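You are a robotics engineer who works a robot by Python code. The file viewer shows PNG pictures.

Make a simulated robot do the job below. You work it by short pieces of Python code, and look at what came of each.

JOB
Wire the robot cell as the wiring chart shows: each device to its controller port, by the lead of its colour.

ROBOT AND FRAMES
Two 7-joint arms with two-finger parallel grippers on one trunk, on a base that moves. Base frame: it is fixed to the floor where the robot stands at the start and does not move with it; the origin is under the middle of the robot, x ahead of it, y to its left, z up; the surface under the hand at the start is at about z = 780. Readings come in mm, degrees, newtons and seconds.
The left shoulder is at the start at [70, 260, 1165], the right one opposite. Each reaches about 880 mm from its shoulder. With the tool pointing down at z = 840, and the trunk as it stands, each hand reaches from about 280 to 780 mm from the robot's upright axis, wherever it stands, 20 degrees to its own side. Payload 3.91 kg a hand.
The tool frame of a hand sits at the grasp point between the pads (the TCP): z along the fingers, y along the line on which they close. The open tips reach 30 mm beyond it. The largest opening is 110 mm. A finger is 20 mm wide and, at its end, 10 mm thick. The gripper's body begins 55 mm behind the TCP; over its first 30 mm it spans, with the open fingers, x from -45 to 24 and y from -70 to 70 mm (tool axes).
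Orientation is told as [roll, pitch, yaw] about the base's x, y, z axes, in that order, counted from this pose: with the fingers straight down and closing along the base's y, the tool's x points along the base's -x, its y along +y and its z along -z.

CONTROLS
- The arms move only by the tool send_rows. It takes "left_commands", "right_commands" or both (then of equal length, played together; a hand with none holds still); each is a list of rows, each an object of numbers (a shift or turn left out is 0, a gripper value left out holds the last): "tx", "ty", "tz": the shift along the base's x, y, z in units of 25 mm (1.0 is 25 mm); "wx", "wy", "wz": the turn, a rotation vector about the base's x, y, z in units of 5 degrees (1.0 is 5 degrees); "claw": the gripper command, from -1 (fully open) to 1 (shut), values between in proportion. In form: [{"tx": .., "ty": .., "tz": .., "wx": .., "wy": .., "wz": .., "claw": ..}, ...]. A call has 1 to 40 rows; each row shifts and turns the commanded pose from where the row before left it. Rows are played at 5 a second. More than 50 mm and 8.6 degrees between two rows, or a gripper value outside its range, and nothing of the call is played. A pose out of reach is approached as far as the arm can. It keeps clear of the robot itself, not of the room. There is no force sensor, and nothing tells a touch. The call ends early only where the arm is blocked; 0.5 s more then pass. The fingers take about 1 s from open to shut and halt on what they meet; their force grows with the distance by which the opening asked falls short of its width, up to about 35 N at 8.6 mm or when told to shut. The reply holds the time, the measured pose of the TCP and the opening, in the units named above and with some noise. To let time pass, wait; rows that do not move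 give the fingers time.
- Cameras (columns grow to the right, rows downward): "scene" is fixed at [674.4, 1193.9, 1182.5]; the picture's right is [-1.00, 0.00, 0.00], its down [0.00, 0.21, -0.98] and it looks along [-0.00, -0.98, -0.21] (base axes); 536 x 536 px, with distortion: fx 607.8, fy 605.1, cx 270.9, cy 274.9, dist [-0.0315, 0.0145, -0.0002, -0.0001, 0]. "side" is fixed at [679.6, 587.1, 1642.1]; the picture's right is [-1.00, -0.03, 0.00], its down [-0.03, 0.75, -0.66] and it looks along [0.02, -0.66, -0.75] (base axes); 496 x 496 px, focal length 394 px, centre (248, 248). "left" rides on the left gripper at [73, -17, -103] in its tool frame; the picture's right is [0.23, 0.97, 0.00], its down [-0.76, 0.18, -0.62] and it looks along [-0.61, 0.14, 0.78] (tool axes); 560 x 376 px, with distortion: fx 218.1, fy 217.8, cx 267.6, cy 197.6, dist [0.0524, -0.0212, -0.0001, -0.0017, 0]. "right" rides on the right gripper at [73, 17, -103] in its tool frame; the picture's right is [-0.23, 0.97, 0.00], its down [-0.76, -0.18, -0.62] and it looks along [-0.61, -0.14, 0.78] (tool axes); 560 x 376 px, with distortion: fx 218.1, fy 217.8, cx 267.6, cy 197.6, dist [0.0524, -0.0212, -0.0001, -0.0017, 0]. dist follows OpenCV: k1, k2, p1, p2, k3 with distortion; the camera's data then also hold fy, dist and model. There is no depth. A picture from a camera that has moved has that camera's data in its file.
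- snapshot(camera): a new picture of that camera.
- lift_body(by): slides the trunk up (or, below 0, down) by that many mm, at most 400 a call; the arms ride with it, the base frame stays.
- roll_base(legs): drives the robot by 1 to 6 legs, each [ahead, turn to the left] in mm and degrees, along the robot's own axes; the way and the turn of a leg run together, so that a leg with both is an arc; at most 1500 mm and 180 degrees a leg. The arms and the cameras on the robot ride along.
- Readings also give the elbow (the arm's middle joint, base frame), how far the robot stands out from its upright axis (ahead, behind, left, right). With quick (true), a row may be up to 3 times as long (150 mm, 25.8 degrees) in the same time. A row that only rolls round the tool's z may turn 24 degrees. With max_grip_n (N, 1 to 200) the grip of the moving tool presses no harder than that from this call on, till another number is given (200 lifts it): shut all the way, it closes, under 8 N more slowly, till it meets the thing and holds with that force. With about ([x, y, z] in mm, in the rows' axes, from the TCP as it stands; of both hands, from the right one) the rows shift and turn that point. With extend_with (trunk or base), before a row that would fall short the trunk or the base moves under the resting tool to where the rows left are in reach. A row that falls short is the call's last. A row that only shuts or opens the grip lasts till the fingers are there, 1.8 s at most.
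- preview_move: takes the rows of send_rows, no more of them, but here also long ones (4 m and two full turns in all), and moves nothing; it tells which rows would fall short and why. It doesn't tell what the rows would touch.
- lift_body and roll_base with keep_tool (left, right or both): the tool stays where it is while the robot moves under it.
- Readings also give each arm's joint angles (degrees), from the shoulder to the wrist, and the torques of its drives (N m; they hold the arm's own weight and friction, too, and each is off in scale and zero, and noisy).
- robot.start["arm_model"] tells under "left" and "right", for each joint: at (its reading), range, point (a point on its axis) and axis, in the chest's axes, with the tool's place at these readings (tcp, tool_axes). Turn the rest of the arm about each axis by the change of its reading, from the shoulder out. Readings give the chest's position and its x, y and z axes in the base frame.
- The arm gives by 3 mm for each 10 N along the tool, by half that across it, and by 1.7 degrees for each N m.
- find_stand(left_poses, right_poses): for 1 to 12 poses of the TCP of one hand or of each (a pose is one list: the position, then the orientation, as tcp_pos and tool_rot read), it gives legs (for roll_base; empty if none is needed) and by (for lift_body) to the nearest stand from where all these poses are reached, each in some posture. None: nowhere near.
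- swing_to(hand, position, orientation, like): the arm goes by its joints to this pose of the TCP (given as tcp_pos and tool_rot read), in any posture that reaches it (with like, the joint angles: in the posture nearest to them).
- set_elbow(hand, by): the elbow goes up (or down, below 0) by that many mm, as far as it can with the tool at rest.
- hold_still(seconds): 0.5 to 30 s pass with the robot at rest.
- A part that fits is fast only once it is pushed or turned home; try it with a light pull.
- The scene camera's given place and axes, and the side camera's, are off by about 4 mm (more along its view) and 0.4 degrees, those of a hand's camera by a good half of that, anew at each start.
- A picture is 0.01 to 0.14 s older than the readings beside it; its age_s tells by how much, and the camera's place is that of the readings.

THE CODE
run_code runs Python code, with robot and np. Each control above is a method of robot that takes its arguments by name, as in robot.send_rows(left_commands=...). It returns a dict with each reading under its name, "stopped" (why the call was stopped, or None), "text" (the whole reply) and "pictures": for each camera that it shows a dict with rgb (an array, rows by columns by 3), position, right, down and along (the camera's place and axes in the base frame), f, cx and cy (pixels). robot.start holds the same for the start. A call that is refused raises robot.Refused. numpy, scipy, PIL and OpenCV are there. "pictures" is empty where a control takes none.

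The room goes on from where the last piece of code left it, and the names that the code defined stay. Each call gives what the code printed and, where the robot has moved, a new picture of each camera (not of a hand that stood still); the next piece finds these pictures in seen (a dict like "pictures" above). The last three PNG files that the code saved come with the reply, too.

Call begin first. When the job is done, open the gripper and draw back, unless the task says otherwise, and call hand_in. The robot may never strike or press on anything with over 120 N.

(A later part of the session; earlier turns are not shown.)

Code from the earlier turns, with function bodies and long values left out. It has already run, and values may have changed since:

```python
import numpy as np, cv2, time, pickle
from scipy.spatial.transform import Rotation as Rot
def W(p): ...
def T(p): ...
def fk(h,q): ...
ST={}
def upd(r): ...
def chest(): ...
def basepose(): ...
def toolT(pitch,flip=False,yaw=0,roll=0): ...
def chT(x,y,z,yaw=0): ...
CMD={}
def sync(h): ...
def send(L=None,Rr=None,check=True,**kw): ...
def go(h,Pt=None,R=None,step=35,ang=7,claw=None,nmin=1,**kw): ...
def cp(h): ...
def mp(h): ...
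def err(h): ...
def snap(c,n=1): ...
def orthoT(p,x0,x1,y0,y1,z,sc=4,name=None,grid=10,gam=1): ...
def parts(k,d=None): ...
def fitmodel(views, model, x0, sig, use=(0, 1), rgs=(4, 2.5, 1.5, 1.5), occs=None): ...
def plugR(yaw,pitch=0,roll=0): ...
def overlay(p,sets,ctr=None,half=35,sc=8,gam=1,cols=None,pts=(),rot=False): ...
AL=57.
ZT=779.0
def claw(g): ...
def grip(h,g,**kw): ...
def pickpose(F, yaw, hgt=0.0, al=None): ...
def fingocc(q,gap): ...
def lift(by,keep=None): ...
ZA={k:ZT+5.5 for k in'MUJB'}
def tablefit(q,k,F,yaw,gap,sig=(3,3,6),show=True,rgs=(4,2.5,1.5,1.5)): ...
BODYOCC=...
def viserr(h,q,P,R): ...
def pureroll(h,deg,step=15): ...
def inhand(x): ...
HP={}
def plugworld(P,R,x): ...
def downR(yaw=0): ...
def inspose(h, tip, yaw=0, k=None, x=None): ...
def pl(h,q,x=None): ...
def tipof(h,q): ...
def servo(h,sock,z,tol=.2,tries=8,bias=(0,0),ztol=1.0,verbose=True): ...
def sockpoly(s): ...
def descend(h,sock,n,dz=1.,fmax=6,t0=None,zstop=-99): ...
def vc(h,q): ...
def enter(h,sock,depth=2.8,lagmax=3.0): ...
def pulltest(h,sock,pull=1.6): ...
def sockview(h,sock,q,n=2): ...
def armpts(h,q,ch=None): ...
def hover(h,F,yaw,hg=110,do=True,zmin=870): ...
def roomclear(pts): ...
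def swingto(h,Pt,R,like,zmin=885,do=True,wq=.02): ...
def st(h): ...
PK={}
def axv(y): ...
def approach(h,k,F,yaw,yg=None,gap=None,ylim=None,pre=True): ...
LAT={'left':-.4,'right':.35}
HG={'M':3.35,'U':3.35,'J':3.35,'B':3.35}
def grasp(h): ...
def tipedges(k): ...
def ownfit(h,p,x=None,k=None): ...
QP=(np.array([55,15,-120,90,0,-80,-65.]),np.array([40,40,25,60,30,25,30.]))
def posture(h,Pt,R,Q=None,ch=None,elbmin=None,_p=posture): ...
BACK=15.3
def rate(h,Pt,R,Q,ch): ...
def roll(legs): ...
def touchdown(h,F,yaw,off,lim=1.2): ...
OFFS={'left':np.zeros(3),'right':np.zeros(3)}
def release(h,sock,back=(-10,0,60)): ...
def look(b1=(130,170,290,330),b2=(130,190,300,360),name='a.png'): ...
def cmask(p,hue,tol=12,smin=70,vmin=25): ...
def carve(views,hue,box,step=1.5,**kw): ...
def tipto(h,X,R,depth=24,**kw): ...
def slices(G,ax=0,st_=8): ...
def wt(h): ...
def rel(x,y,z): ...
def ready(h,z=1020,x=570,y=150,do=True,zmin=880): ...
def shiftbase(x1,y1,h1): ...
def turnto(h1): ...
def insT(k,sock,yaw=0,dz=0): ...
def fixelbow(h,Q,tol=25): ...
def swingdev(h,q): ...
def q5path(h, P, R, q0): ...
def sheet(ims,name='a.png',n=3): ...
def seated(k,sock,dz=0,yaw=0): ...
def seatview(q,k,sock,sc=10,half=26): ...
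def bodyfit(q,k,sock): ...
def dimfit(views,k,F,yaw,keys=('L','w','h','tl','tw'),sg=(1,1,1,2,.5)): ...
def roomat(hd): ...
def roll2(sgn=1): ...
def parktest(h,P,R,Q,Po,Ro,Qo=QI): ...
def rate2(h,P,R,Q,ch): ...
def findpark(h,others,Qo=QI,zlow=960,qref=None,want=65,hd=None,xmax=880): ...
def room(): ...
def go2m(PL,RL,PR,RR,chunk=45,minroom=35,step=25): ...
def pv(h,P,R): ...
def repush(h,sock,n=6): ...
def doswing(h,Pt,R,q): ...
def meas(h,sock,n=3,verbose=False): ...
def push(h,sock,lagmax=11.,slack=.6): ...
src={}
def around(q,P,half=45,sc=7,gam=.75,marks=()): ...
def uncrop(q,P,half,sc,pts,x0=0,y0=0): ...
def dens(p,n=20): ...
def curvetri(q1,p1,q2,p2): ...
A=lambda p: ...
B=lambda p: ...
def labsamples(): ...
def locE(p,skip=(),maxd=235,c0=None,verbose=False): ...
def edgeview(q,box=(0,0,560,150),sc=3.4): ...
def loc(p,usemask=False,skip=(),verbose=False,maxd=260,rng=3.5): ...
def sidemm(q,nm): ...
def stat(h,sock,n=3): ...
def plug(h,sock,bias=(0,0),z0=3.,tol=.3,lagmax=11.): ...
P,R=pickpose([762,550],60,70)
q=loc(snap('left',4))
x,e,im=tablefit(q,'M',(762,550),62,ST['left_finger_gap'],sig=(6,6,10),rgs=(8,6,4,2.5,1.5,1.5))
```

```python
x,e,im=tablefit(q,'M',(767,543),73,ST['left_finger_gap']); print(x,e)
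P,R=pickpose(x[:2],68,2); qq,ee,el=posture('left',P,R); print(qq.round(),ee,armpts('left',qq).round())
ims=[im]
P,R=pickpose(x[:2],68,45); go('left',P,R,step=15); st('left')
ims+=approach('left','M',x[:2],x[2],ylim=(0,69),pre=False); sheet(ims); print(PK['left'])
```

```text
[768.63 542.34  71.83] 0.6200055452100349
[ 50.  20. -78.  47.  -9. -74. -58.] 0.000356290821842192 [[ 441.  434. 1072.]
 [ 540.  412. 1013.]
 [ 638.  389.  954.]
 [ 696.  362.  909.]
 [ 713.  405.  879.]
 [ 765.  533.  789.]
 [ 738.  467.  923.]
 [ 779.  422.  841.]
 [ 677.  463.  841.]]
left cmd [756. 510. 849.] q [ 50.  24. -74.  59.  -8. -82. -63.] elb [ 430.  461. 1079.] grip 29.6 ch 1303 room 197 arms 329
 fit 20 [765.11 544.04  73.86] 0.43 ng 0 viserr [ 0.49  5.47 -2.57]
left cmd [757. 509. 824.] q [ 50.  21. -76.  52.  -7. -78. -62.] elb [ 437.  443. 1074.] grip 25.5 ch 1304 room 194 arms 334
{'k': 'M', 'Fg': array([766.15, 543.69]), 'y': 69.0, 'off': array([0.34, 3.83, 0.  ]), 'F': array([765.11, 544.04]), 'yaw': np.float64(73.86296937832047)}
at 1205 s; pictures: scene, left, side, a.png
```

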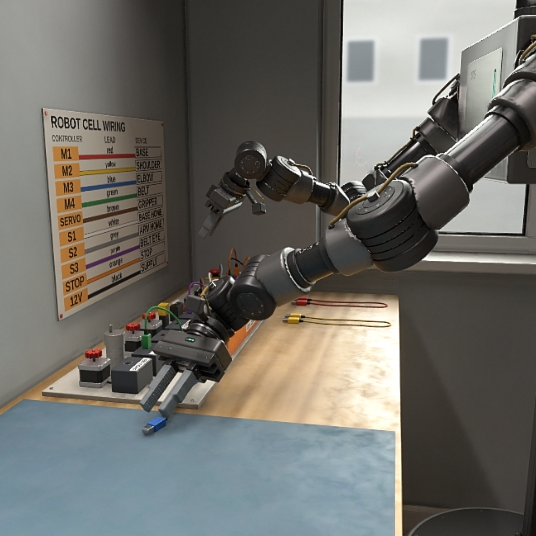

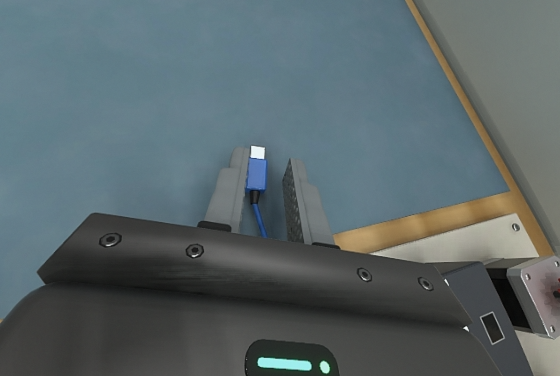

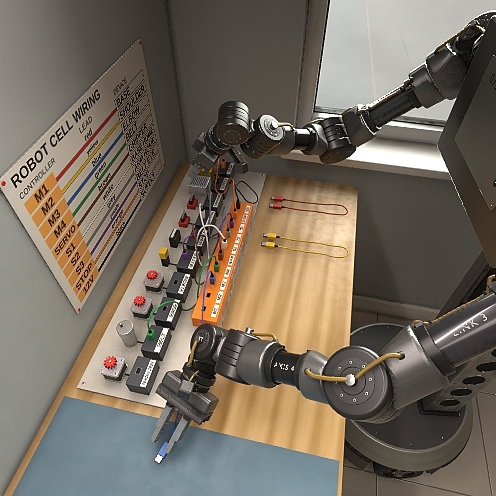

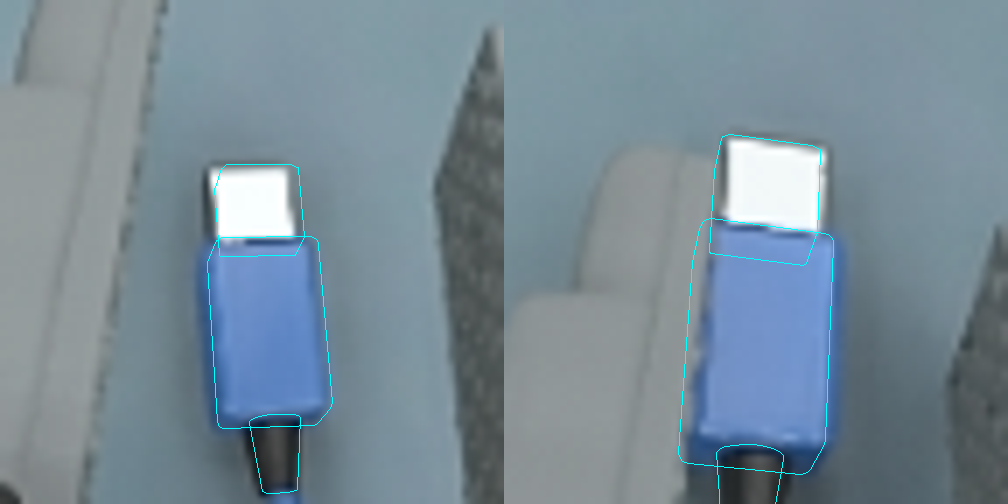

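```python
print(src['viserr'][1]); print(err('left'),OFFS)
def tablefitz(q,k,F,yaw,gap,z=785.5):
    pr=parts(k)
    def model(x,iv): return [A@plugR(x[2]).T+W([x[0],x[1],x[3]]) for A in pr]
    x,e,n=fitmodel([q],model,[F[0],F[1],yaw,z],(3,3,6,2),use=(0,2),occs=[fingocc(q,gap)+[BODYOCC[q['hand']]]],rgs=(4,2.5,1.5,1.5))
    return x,e,overlay(q,model(x,0),half=36,sc=7,gam=.8)
P,R=pickpose([766.5,544],69,22); go('left',P+[0,3,0],R,step=10,claw=claw(32)); upd(robot.hold_still(seconds=.6))
q=loc(snap('left',4)); x,e,im=tablefitz(q,'M',(766.3,544),73,ST['left_finger_gap']); print(x,e,viserr('left',q,P,R)[0],err('left')); sheet([im])
```

```text
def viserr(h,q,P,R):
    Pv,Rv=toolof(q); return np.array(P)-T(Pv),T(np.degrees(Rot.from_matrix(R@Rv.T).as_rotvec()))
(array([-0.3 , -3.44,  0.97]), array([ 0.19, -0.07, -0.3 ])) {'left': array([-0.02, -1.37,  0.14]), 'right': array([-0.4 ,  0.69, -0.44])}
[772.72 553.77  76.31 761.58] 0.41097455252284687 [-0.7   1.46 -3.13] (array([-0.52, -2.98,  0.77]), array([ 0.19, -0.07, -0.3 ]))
at 1206 s; pictures: scene, left, side, a.png
```

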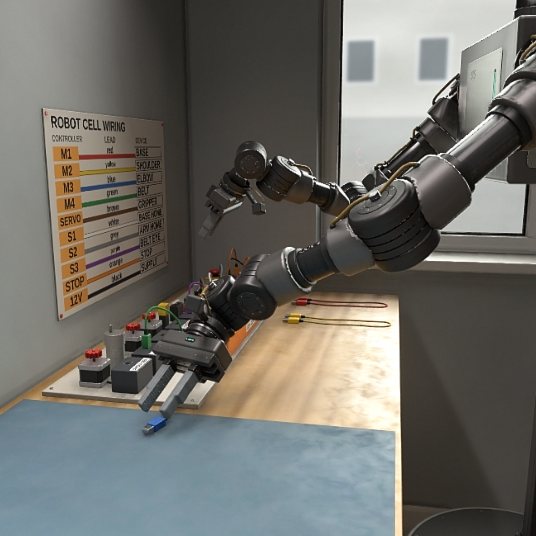

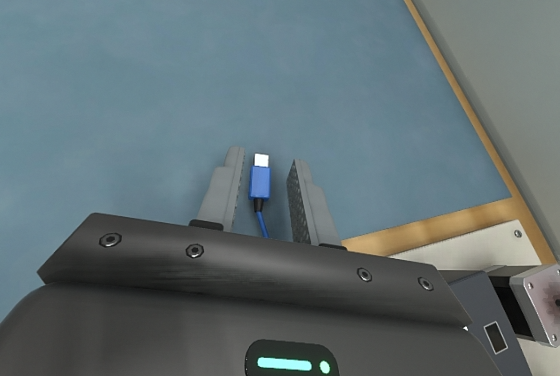

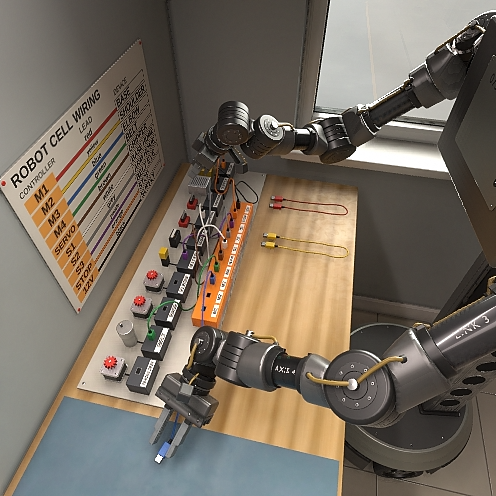

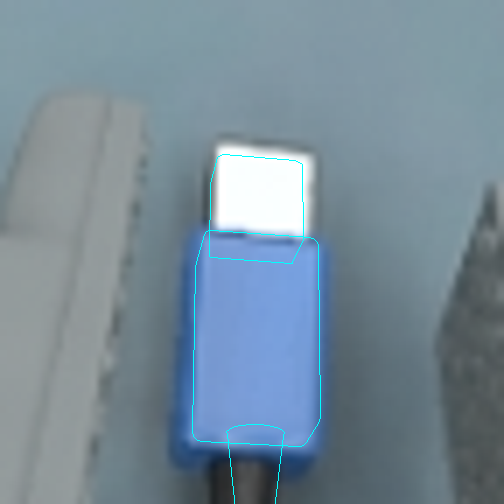

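```python
x,e,im=tablefit(q,'M',(766.3,544),73,ST['left_finger_gap']); print(x,e)
grip('left',27)
PK['left']=dict(k='M',Fg=np.array([766.8,543.7]),y=70.,off=np.array([0,4.,0]),F=np.array([766.3,544]),yaw=74.5)
ims=grasp('left'); sheet([im]+ims,n=4); st('left'); print(err('left'))
```

```text
[767.47 543.3   69.46] 0.6523927306241675
 touch [(4.5, 0.2), (3.3, 2.1)]
finger high [761.59 528.39 784.6 ]
left cmd [755. 515. 807.] q [ 49.  19. -76.  45.  -6. -75. -61.] elb [ 440.  429. 1069.] grip 26.6 ch 1304 room 194 arms 345
(array([ 0.24, -2.95,  0.17]), array([ 0.19, -0.07, -0.1 ]))
at 1212 s; pictures: scene, left, side, a.png
```

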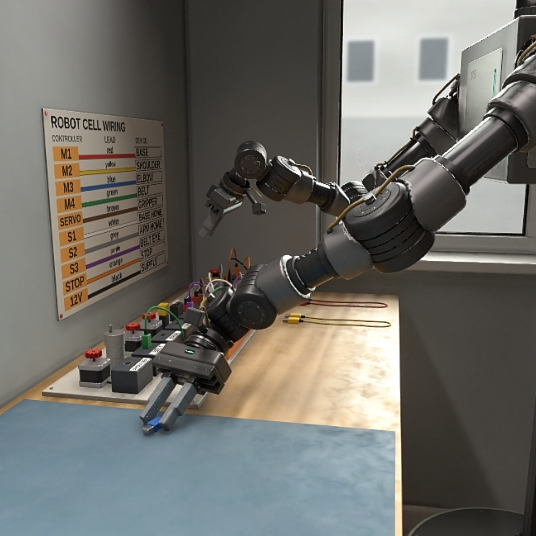

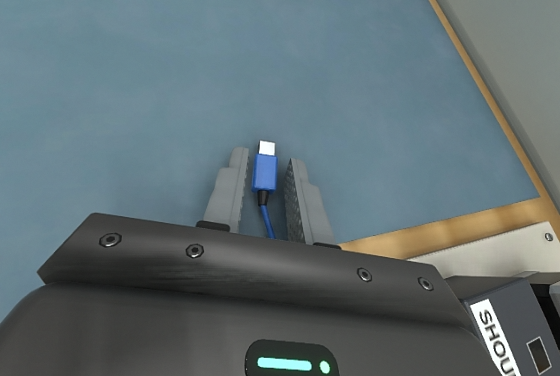

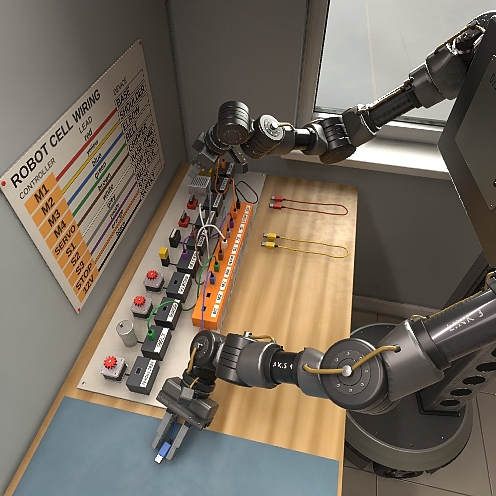

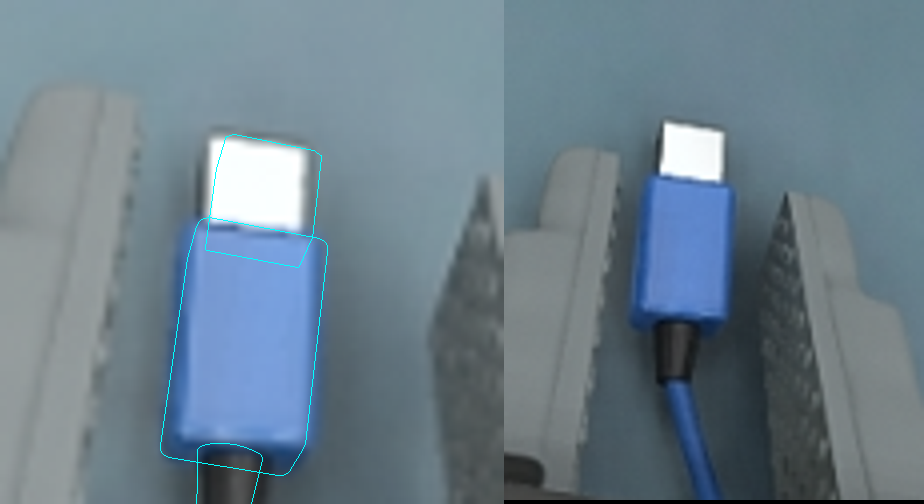

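```python
h='left'; grip(h,0,max_grip_n=5); upd(robot.hold_still(seconds=.5)); grip(h,0,max_grip_n=200); upd(robot.hold_still(seconds=.5)); q1=loc(snap(h,4)); print(ST['left_finger_gap'])
go(h,cp(h)+[-8,-15,25],step=8); q2=loc(snap(h,4))
HP[h]=dict(k='M',x=np.array([15.5,HG['M'],LAT[h],0,0,0]),q1=q1,q2=q2)
x,r,im=ownfit(h,q1); x2,r2,im2=ownfit(h,q2); print(x,r,x2,r2); HP[h]['x'][0]=x2[0]; sheet([im,im2]); st(h)
for F,yw in (([640,400],30),([600,380],20),([620,350],15),([600,330],10)):
    print(F,yw,[rate2('left',*pickpose(F,yw,2),QP,chT(146,18,z,hd)) for z,hd in ((1303,9),(1343,9),(1343,15))])
```

```text
14.9
[13.98  3.35 -0.19  0.    0.    0.  ] [ 0.63 -0.72 -0.23  0.34] [13.98  3.35 -0.22  0.    0.    0.  ] [ 0.68 -0.79 -0.22  0.33]
left cmd [747. 500. 832.] q [ 49.  22. -74.  56.  -8. -83. -61.] elb [ 430.  448. 1072.] grip 14.9 ch 1304 room 204 arms 327
[640, 400] 30 ['l m10 r369', 'l m12 r369', 'l m14 r369']
[600, 380] 20 ['l m1 r409', 'l m1 r412 ERR10', 'l m14 r409']
[620, 350] 15 ['l m1 r392 ERR7', 'l m14 r390', 'l m14 r390']
[600, 330] 10 ['l m1 r411 ERR3', 'l m1 r416 ERR16', 'l m14 r410']
at 1216 s; pictures: scene, left, side, a.png
```

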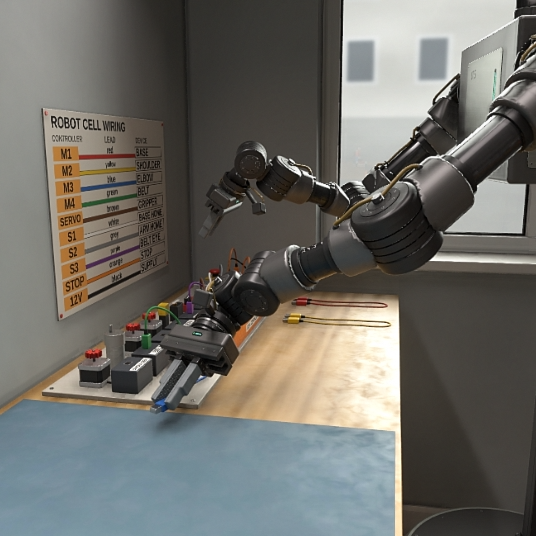

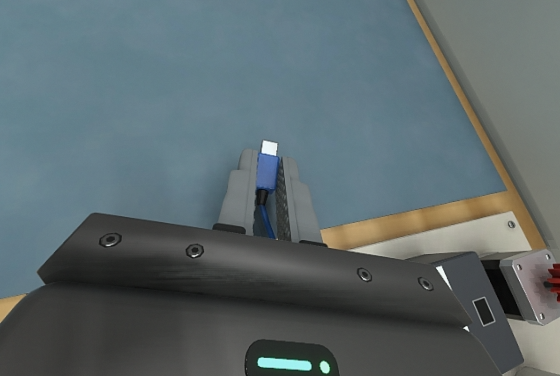

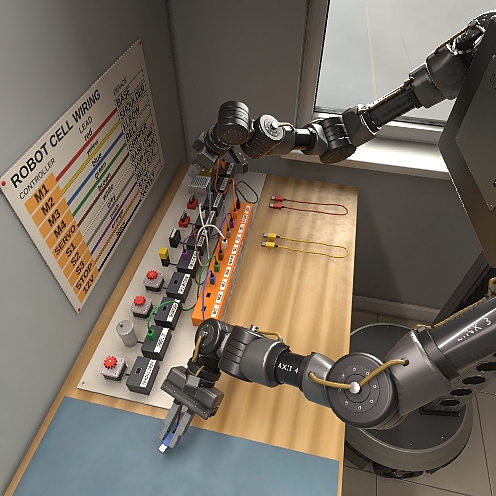

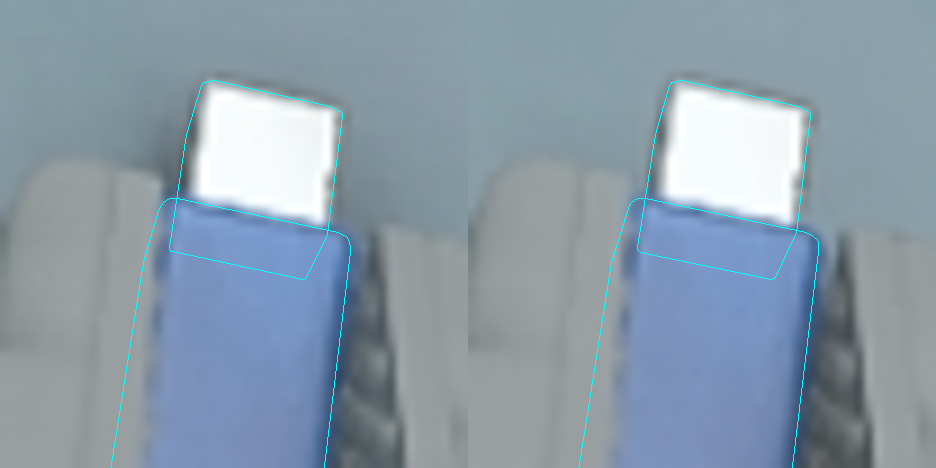

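```python
for F in ([640,430],[600,410],[560,400],[560,330]):
    for yw in (35,50,65):
        print(F,yw,[rate2('left',*pickpose(F,yw,2),QP,chT(146,18,z,hd)) for z,hd in ((1343,0),(1343,9),(1343,18))])
```

```text
[640, 430] 35 ['l m9 r368', 'l m15 r368', 'l m19 r368']
[640, 430] 50 ['l m23 r362', 'l m27 r362', 'l m32 r362']
[640, 430] 65 ['l m16 r331', 'l m19 r331', 'l m24 r331']
[600, 410] 35 ['l m12 r408', 'l m11 r408', 'l m11 r408']
[600, 410] 50 ['l m17 r402', 'l m20 r402', 'l m25 r402']
[600, 410] 65 ['l m10 r371', 'l m13 r371', 'l m18 r371']
[560, 400] 35 ['l m13 r448', 'l m12 r448', 'l m10 r448']
[560, 400] 50 ['l m12 r442', 'l m15 r442', 'l m20 r442']
[560, 400] 65 ['l m5 r411', 'l m8 r411', 'l m13 r411']
[560, 330] 35 ['l m11 r448', 'l m14 r448', 'l m14 r448']
[560, 330] 50 ['l m5 r442', 'l m9 r442', 'l m14 r442']
[560, 330] 65 ['l m1 r410 ERR4', 'l m3 r411', 'l m8 r411']
at 1216 s; pictures: none, as the robot has not moved
```

```python
P,R=pickpose([700,490],62,80); go('left',P,R,step=15); st('left')
P,R=pickpose([605,425],52,60); go('left',P,R,step=15); st('left')
look((140,220,330,420),(140,260,340,440))
```

```text
left cmd [684. 459. 884.] q [ 44.  34. -73.  89. -10. -98. -61.] elb [ 381.  510. 1074.] grip 14.9 ch 1304 room 280 arms 319
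left cmd [583. 397. 864.] q [  45.   38.  -92.  108.  -11. -105.  -48.] elb [ 362.  532. 1080.] grip 14.9 ch 1304 room 395 arms 329
at 1220 s; pictures: scene, left, side, a.png
```

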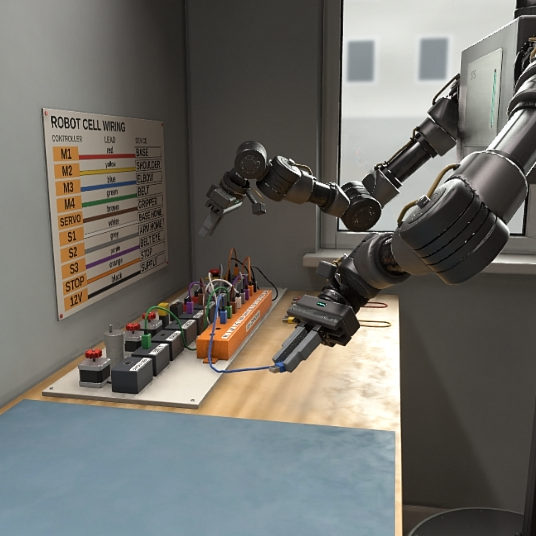

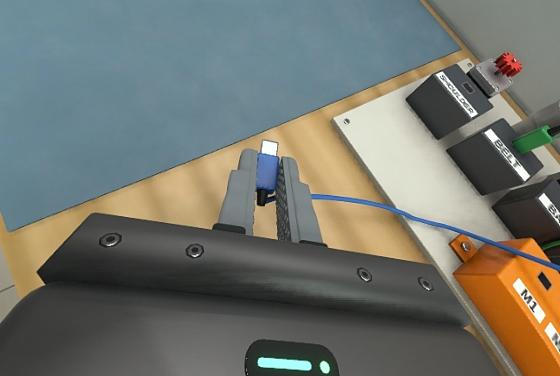

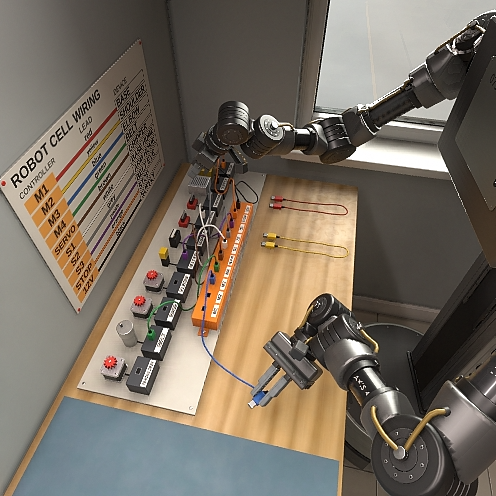

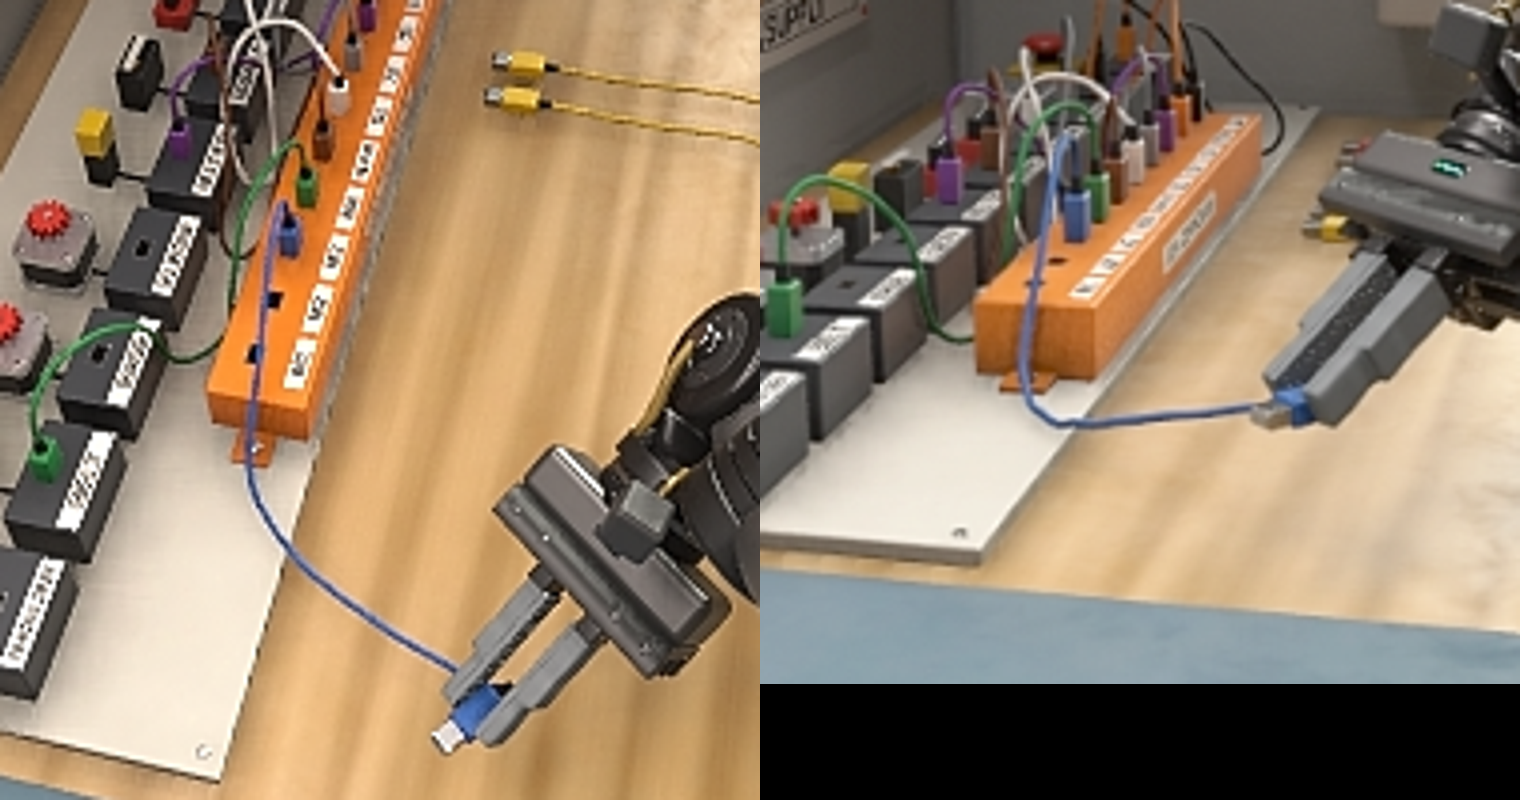

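```python
for F in ([520,350],[500,280],[520,200],[560,120],[600,60]):
    for yw in (0,20,40):
        print(F,yw,[rate2('left',*pickpose(F,yw,2),QP,chT(x0,18,z,hd)) for x0,z,hd in ((146,1343,-10),(146,1343,9),(146,1343,25),(40,1343,9))])
```

```text
[520, 350] 0 ['l m1 r424 ERR10', 'l m1 r493 ERR16', 'l m15 r490', 'l m15 r490']
[520, 350] 20 ['l m3 r437', 'l m10 r489', 'l m1 r492 ERR7', 'l m1 r490 ERR6']
[520, 350] 40 ['l m3 r442', 'l m11 r488', 'l m14 r488', 'l m23 r488']
[500, 280] 0 ['l m1 r416 ERR10', 'l m1 r490', 'l m15 r510', 'l m15 r510']
[500, 280] 20 ['l m1 r414 ERR6', 'l m9 r508', 'l m8 r509', 'l m9 r509']
[500, 280] 40 ['l m1 r457 ERR17', 'l m3 r483', 'l m12 r483', 'l m16 r483']
[520, 200] 0 ['l m1 r415', 'l m8 r481', 'l m14 r490', 'l m14 r490']
[520, 200] 20 ['l m1 r415 ERR7', 'l m9 r457', 'l m11 r457', 'l m15 r457']
[520, 200] 40 ['l m1 r423 ERR25', 'l m2 r403', 'l m11 r403', 'l m15 r403']
[560, 120] 0 ['l m9 r395', 'l m7 r410', 'l m13 r410', 'l m12 r410']
[560, 120] 20 ['l m2 r377', 'l m13 r377', 'l m5 r377', 'l m23 r377']
[560, 120] 40 ['l m1 r337 ERR19', 'l m5 r323', 'l m8 r323', 'l m16 r323']
[600, 60] 0 ['l m13 r350', 'l m11 r350', 'l m14 r350', 'l m17 r350']
[600, 60] 20 ['l m7 r317', 'l m16 r317', 'l m5 r317', 'l m14 r317']
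[600, 60] 40 ['l m1 r265 ERR3', 'l m10 r264', 'l m1 r287 ERR18', 'l m1 r264']
at 1220 s; pictures: none, as the robot has not moved
```

```python
lift(40)
P,R=pickpose([520,350],42,50); print(pv('left',P,R)); go('left',P,R,step=15); st('left'); print(err('left'))
look((140,220,330,420),(140,260,340,440))
```

```text
left hand would fall short: row 4, 5 (row 4: the arm would meet the robot's body; short by 13.0 mm and 1.0 degrees; another posture of the arm reaches
Traceback (most recent call last):
  File "code274", line 2, in <module>
    P,R=pickpose([520,350],42,50); print(pv('left',P,R)); go('left',P,R,step=15); st('left'); print(err('left'))
                                                          ~~^^^^^^^^^^^^^^^^^^^^
RuntimeError: PREVIEW: left hand would fall short: row 8, 9 (row 8: the arm would meet the robot's body; short by 13.0 mm and 1.0 degrees; another posture of the arm reaches the last pose; with extend_with the robot looks for a place from which the rows are in reach)
at 1221 s; pictures: scene, right, left, side
```

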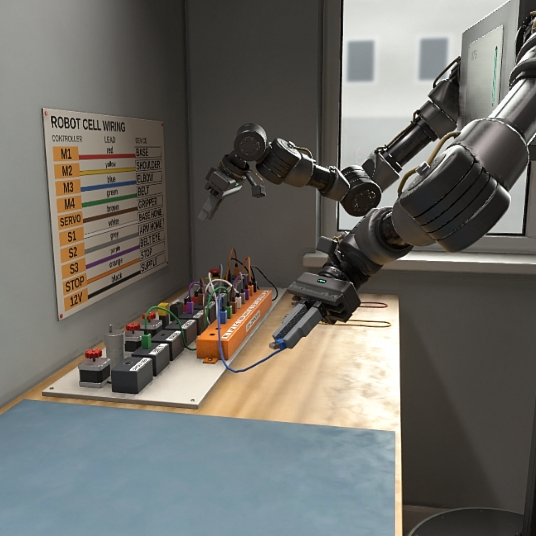

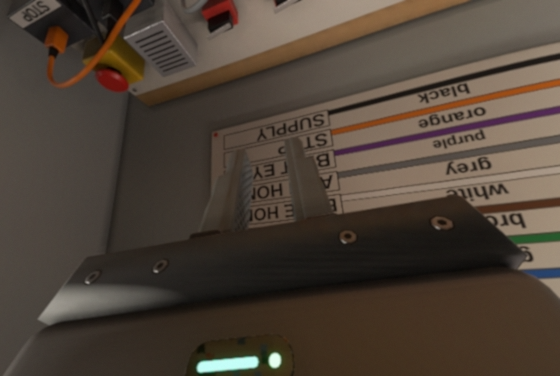

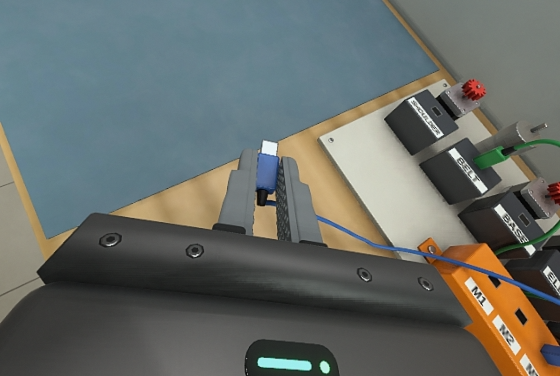

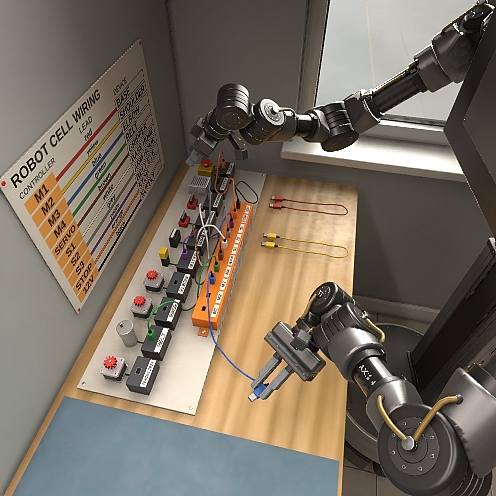

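```python
r=upd(robot.roll_base(legs=[[-110,0]],keep_tool='left')); print(r['stopped'],basepose())
print(cp('left'),mp('left'),cp('right'),mp('right'))
print(src['sync'][1])
```

```text
(legs)
None (np.float64(43.7214446533252), np.float64(7.220476260346042), 9.200000000000001)
(h)
[582.77 397.34 901.8 ] [583.98 396.35 904.5 ] [ 864.6   -92.22 1039.4 ] [ 756.85 -109.62 1038.7 ]
at 1224 s; pictures: scene, right, side
```

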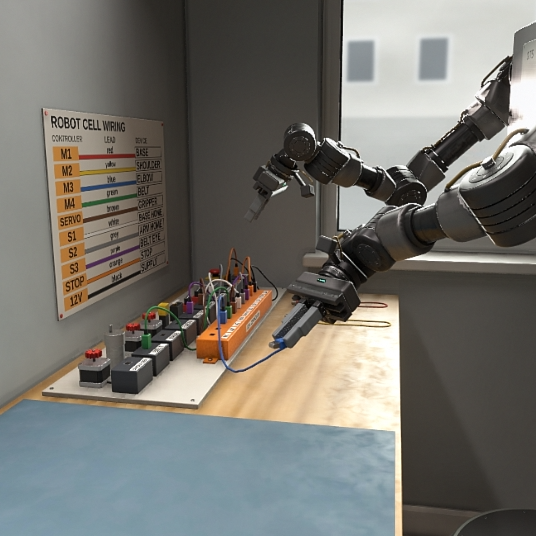

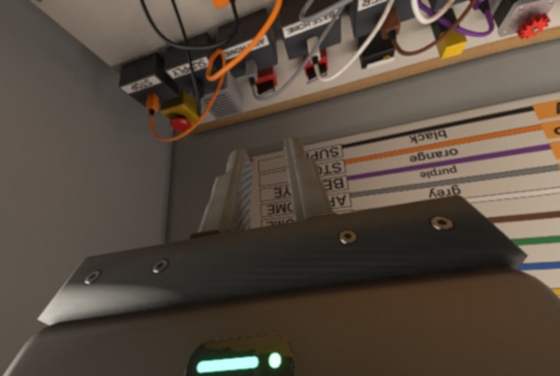

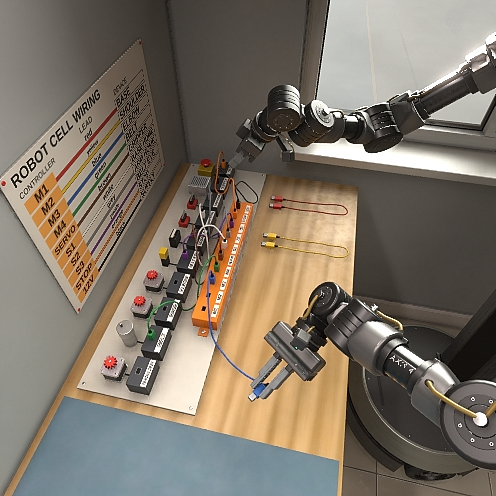

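```python
sync('left'); sync('right')
P,R=pickpose([530,300],40,95); print(pv('left',P,R)); go('left',P,R,step=15); st('left'); print(err('left'))
look((160,190,350,390),(160,240,360,420))
```

```text
ok
left cmd [503. 277. 899.] q [  49.   27.  -98.  105.  -15. -105.  -48.] elb [ 304.  455. 1108.] grip 14.9 ch 1343 room 481 arms 267
(array([-3.29, -1.23, -1.43]), array([-0.21, -0.18,  0.18]))
at 1227 s; pictures: scene, left, side, a.png
```

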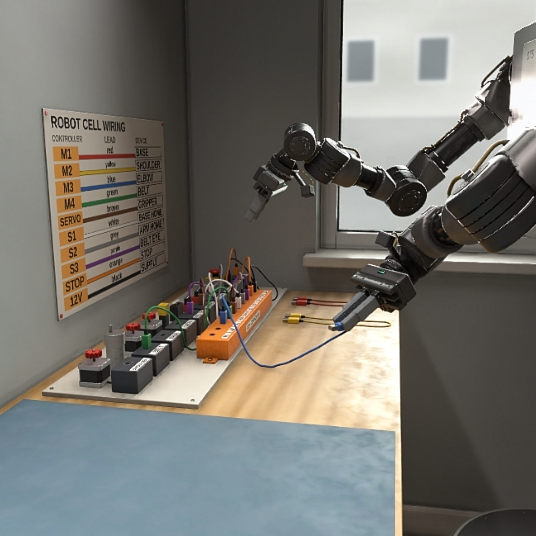

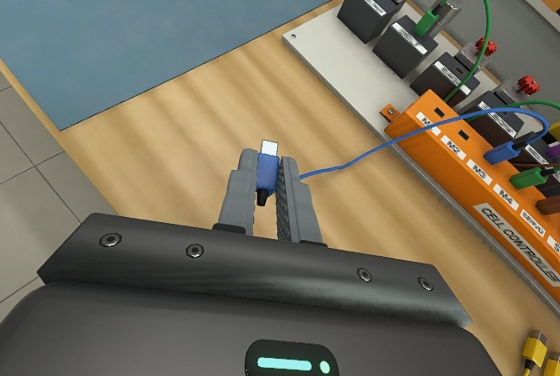

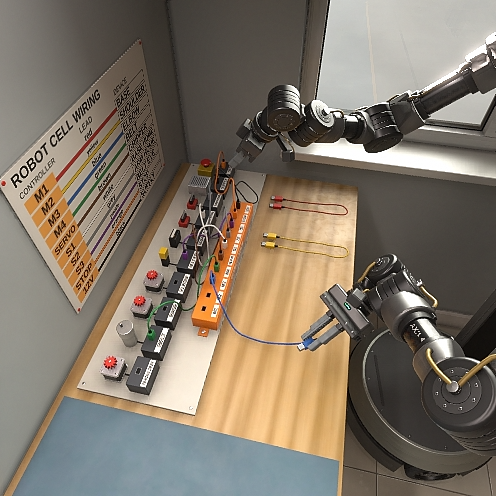

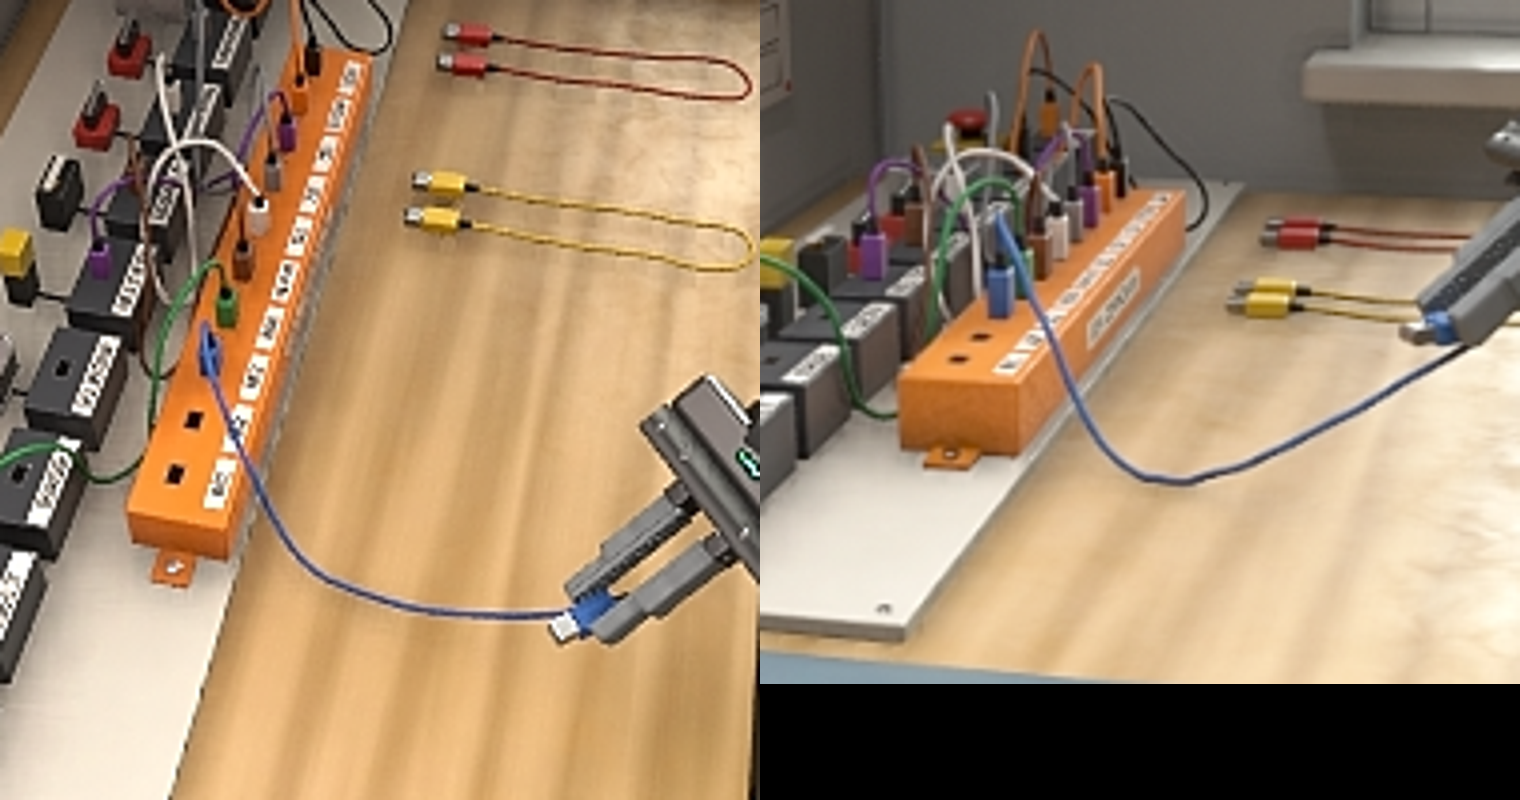

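```python
for F,yw,hg in (([505,310],42,55),([520,380],55,30),([560,445],68,22)):
    P,R=pickpose(F,yw,hg); go('left',P,R,step=12); st('left')
look((160,220,350,440),(160,260,360,440))
```

```text
left cmd [479. 287. 859.] q [  48.   26. -104.  101.  -15. -103.  -40.] elb [ 301.  450. 1101.] grip 14.9 ch 1343 room 504 arms 299
left cmd [500. 351. 834.] q [  44.   28.  -94.   90.  -11. -100.  -43.] elb [ 279.  459. 1088.] grip 14.9 ch 1343 room 473 arms 315
left cmd [547. 413. 826.] q [ 42.  25. -81.  74. -11. -95. -48.] elb [ 282.  442. 1080.] grip 14.9 ch 1343 room 406 arms 327
at 1231 s; pictures: scene, left, side, a.png
```

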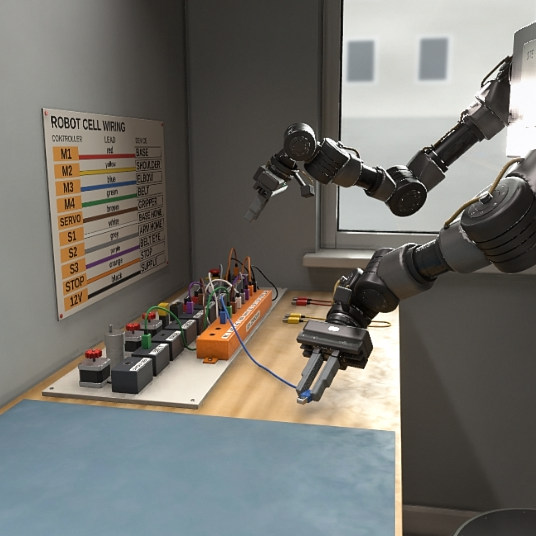

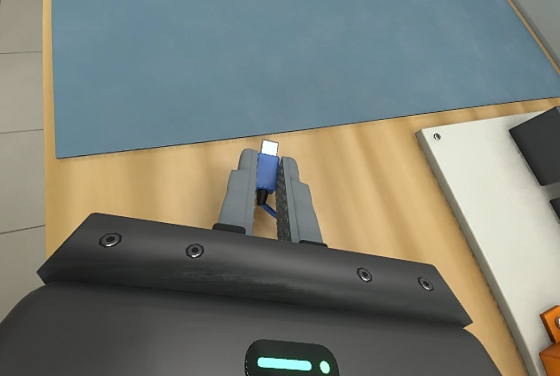

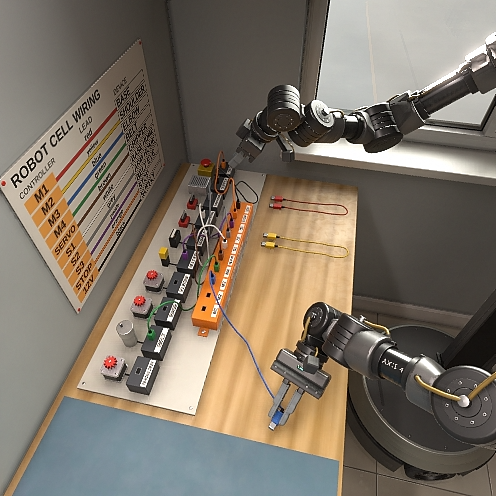

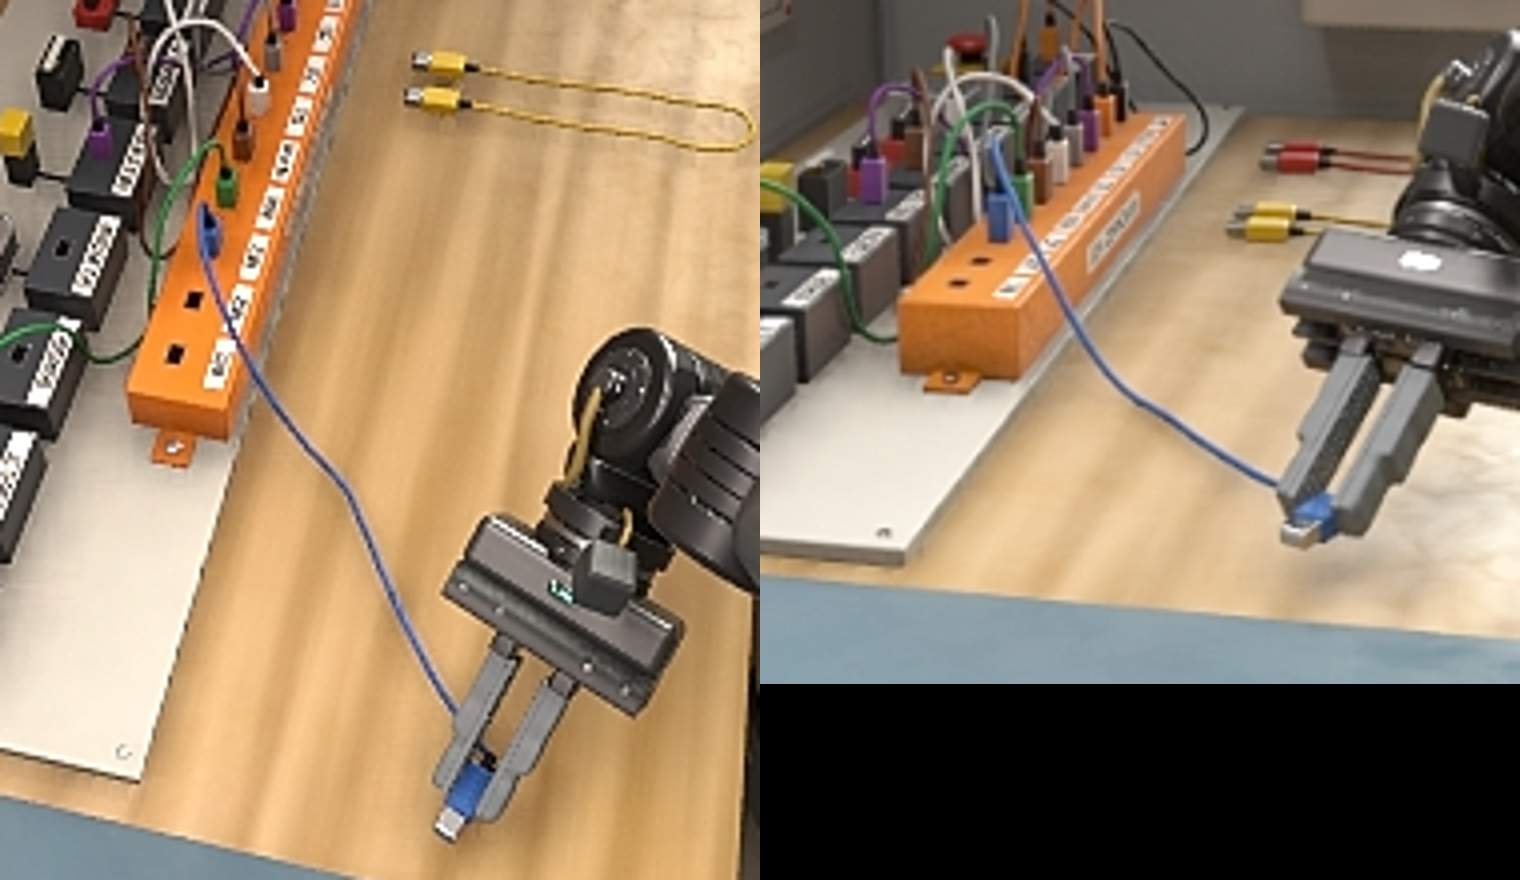

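```python
hg,f=touchdown('left',[567,442],64,np.zeros(3),lim=1.5)
grip('left',26); upd(robot.hold_still(seconds=.5)); q=loc(snap('left',3))
go('left',cp('left')+[0,0,22],step=8); q=loc(snap('left',3))
x,e,im=tablefit(q,'M',(565,440),64,ST['left_finger_gap']); print(x,e); sheet([im],'b.png'); BLUE=x.copy()
go('left',cp('left')+[0,0,110],step=20); st('left')
look((160,220,350,440),(160,260,360,440))
```

```text
touch [(4.5, 1.4), (3.3, -0.6), (2.4, 1.0), (1.8, 2.9)]
[566.76 438.94  63.07] 0.5423750751877898
left cmd [552. 411. 938.] q [  42.   32.  -71.   95.  -11. -106.  -62.] elb [ 269.  485. 1099.] grip 25.7 ch 1341 room 407 arms 288
at 1241 s; pictures: scene, left, side, b.png, a.png
```

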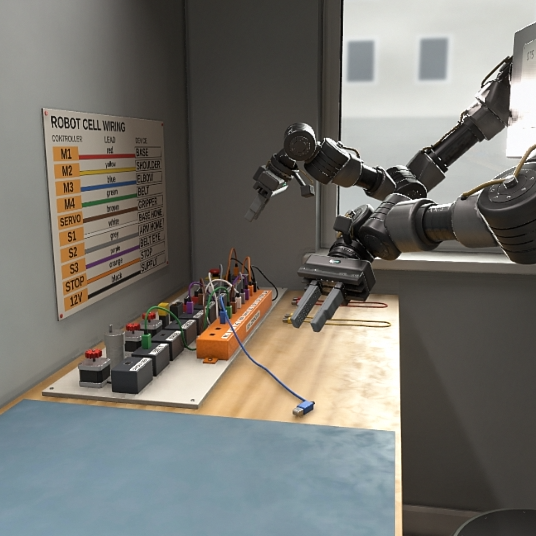

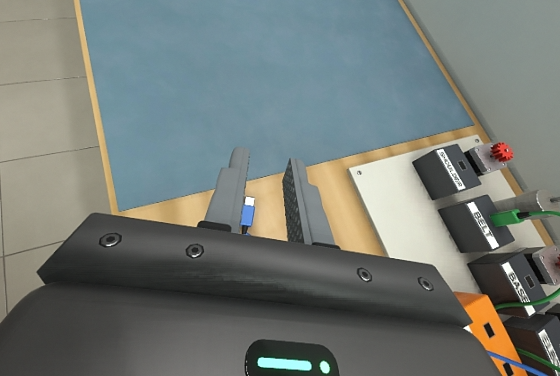

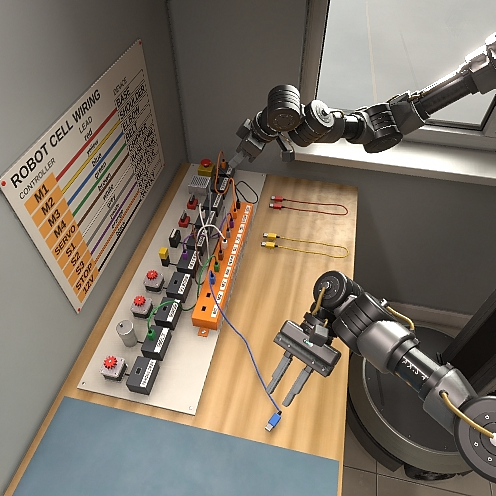

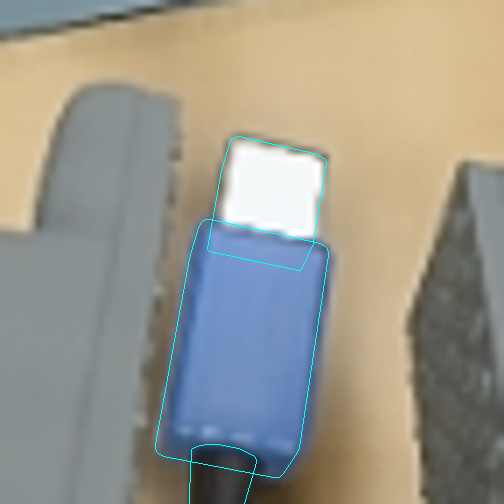

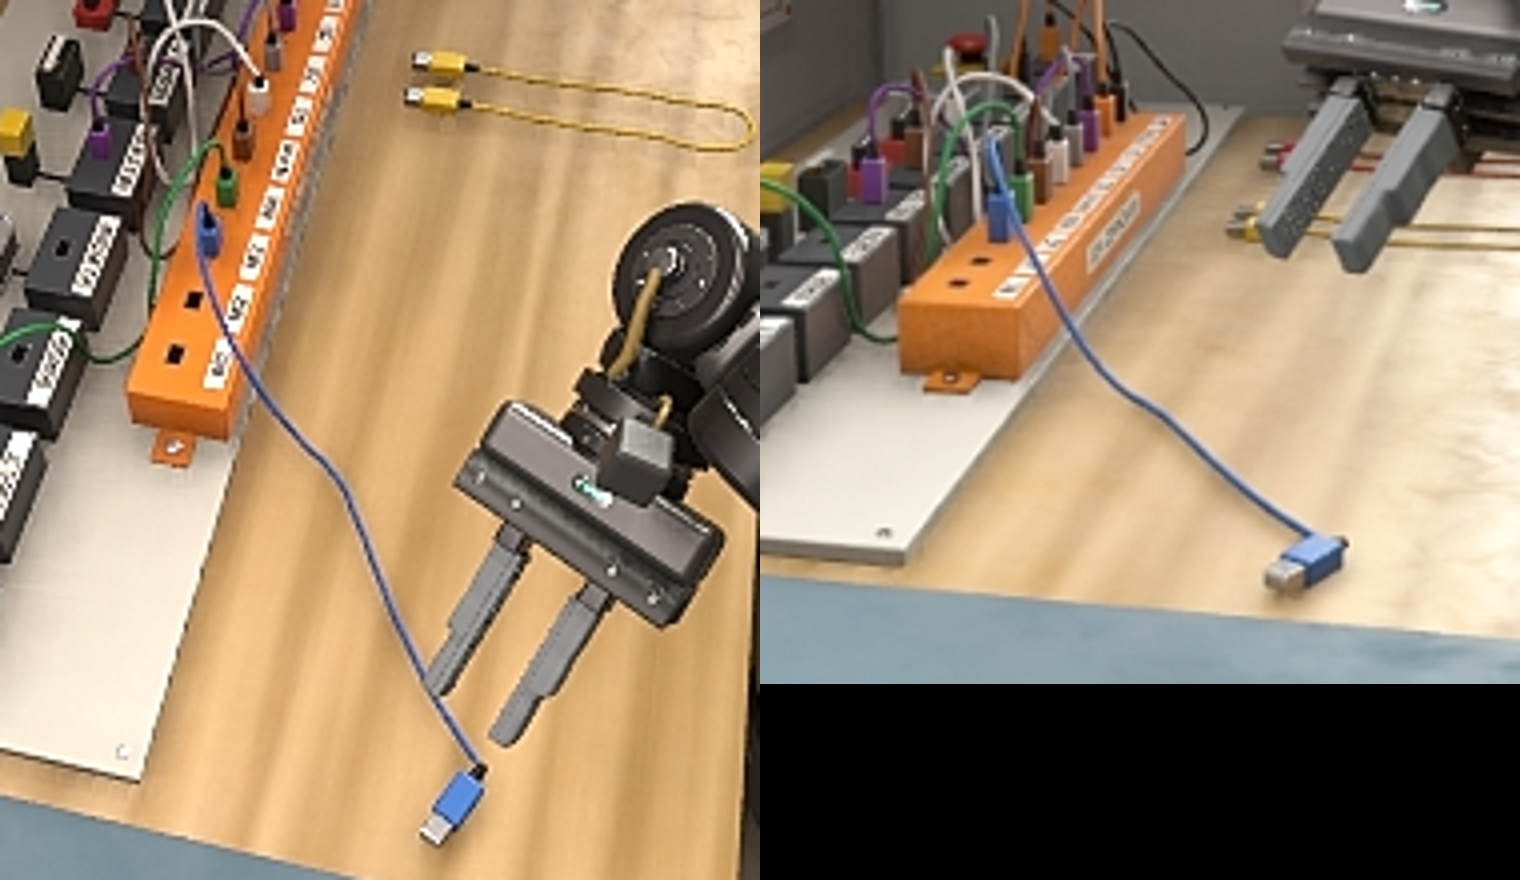

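```python
def toq(h,qq,**k):
    c,C=chest(); p,r,_,_=fk(h,np.array(qq,float)); return swingto(h,T(C@p+c),C@r,np.array(qq,float),**k)
QPARK=[48,-1,-57,92,35,-54,-153]
go('left',cp('left')+[20,-40,80],toolT(50,True,40),step=25); st('left')
toq('right',QPARK); st('right')
roll([[105,0]]); print(basepose(),roomat(-30)); st('left'); st('right')
for hd in (-25,-30,-35):
    ch=chT(*basepose()[:2],1343,hd); print(hd,rate2('left',*pickpose([679,-216],2,2),QP,ch),[rate2('right',*pickpose([681,-255],y,2),QP,ch) for y in (-22,-32)])
```

```text
left cmd [ 572.  371. 1018.] q [ 34.  32. -48. 112. -13. -99. -93.] elb [ 241.  484. 1077.] grip 25.7 ch 1341 room 411 arms 287
swing right [  48.   -1.  -57.   92.   35.  -54. -153.] ikerr 0.0 low 1000 overboard 1000 gap 106 room 164
right cmd [ 713.  160. 1216.] q [  67.    9.  -84.   92.   29.  -63. -116.] elb [ 501. -216. 1199.] grip 23.8 ch 1341 room 201 arms 107
right cmd [ 713.  160. 1216.] q [  67.    9.  -84.   92.   29.  -63. -116.] elb [ 501. -216. 1199.] grip 23.8 ch 1341 room 201 arms 107
base [141.7  16.5   9.1] None
(np.float64(141.70950331892536), np.float64(16.546802383043126), 9.100000000000001) [157, 107, 62, 1]
left cmd [ 672.  385. 1018.] q [ 34.  32. -48. 112. -13. -99. -93.] elb [ 343.  500. 1079.] grip 25.7 ch 1342 room 310 arms 107
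right cmd [ 815.  176. 1218.] q [  67.    9.  -84.   92.   29.  -63. -116.] elb [ 602. -200. 1200.] grip 23.8 ch 1342 room 158 arms 107
-25 l m15 r70 ['r m29 r79', 'r m23 r100']
-30 l m21 r70 ['r m25 r79', 'r m18 r100']
-35 l m22 r70 ['r m16 r79', 'r m13 r100']
at 1247 s; pictures: scene, right, left, side
```

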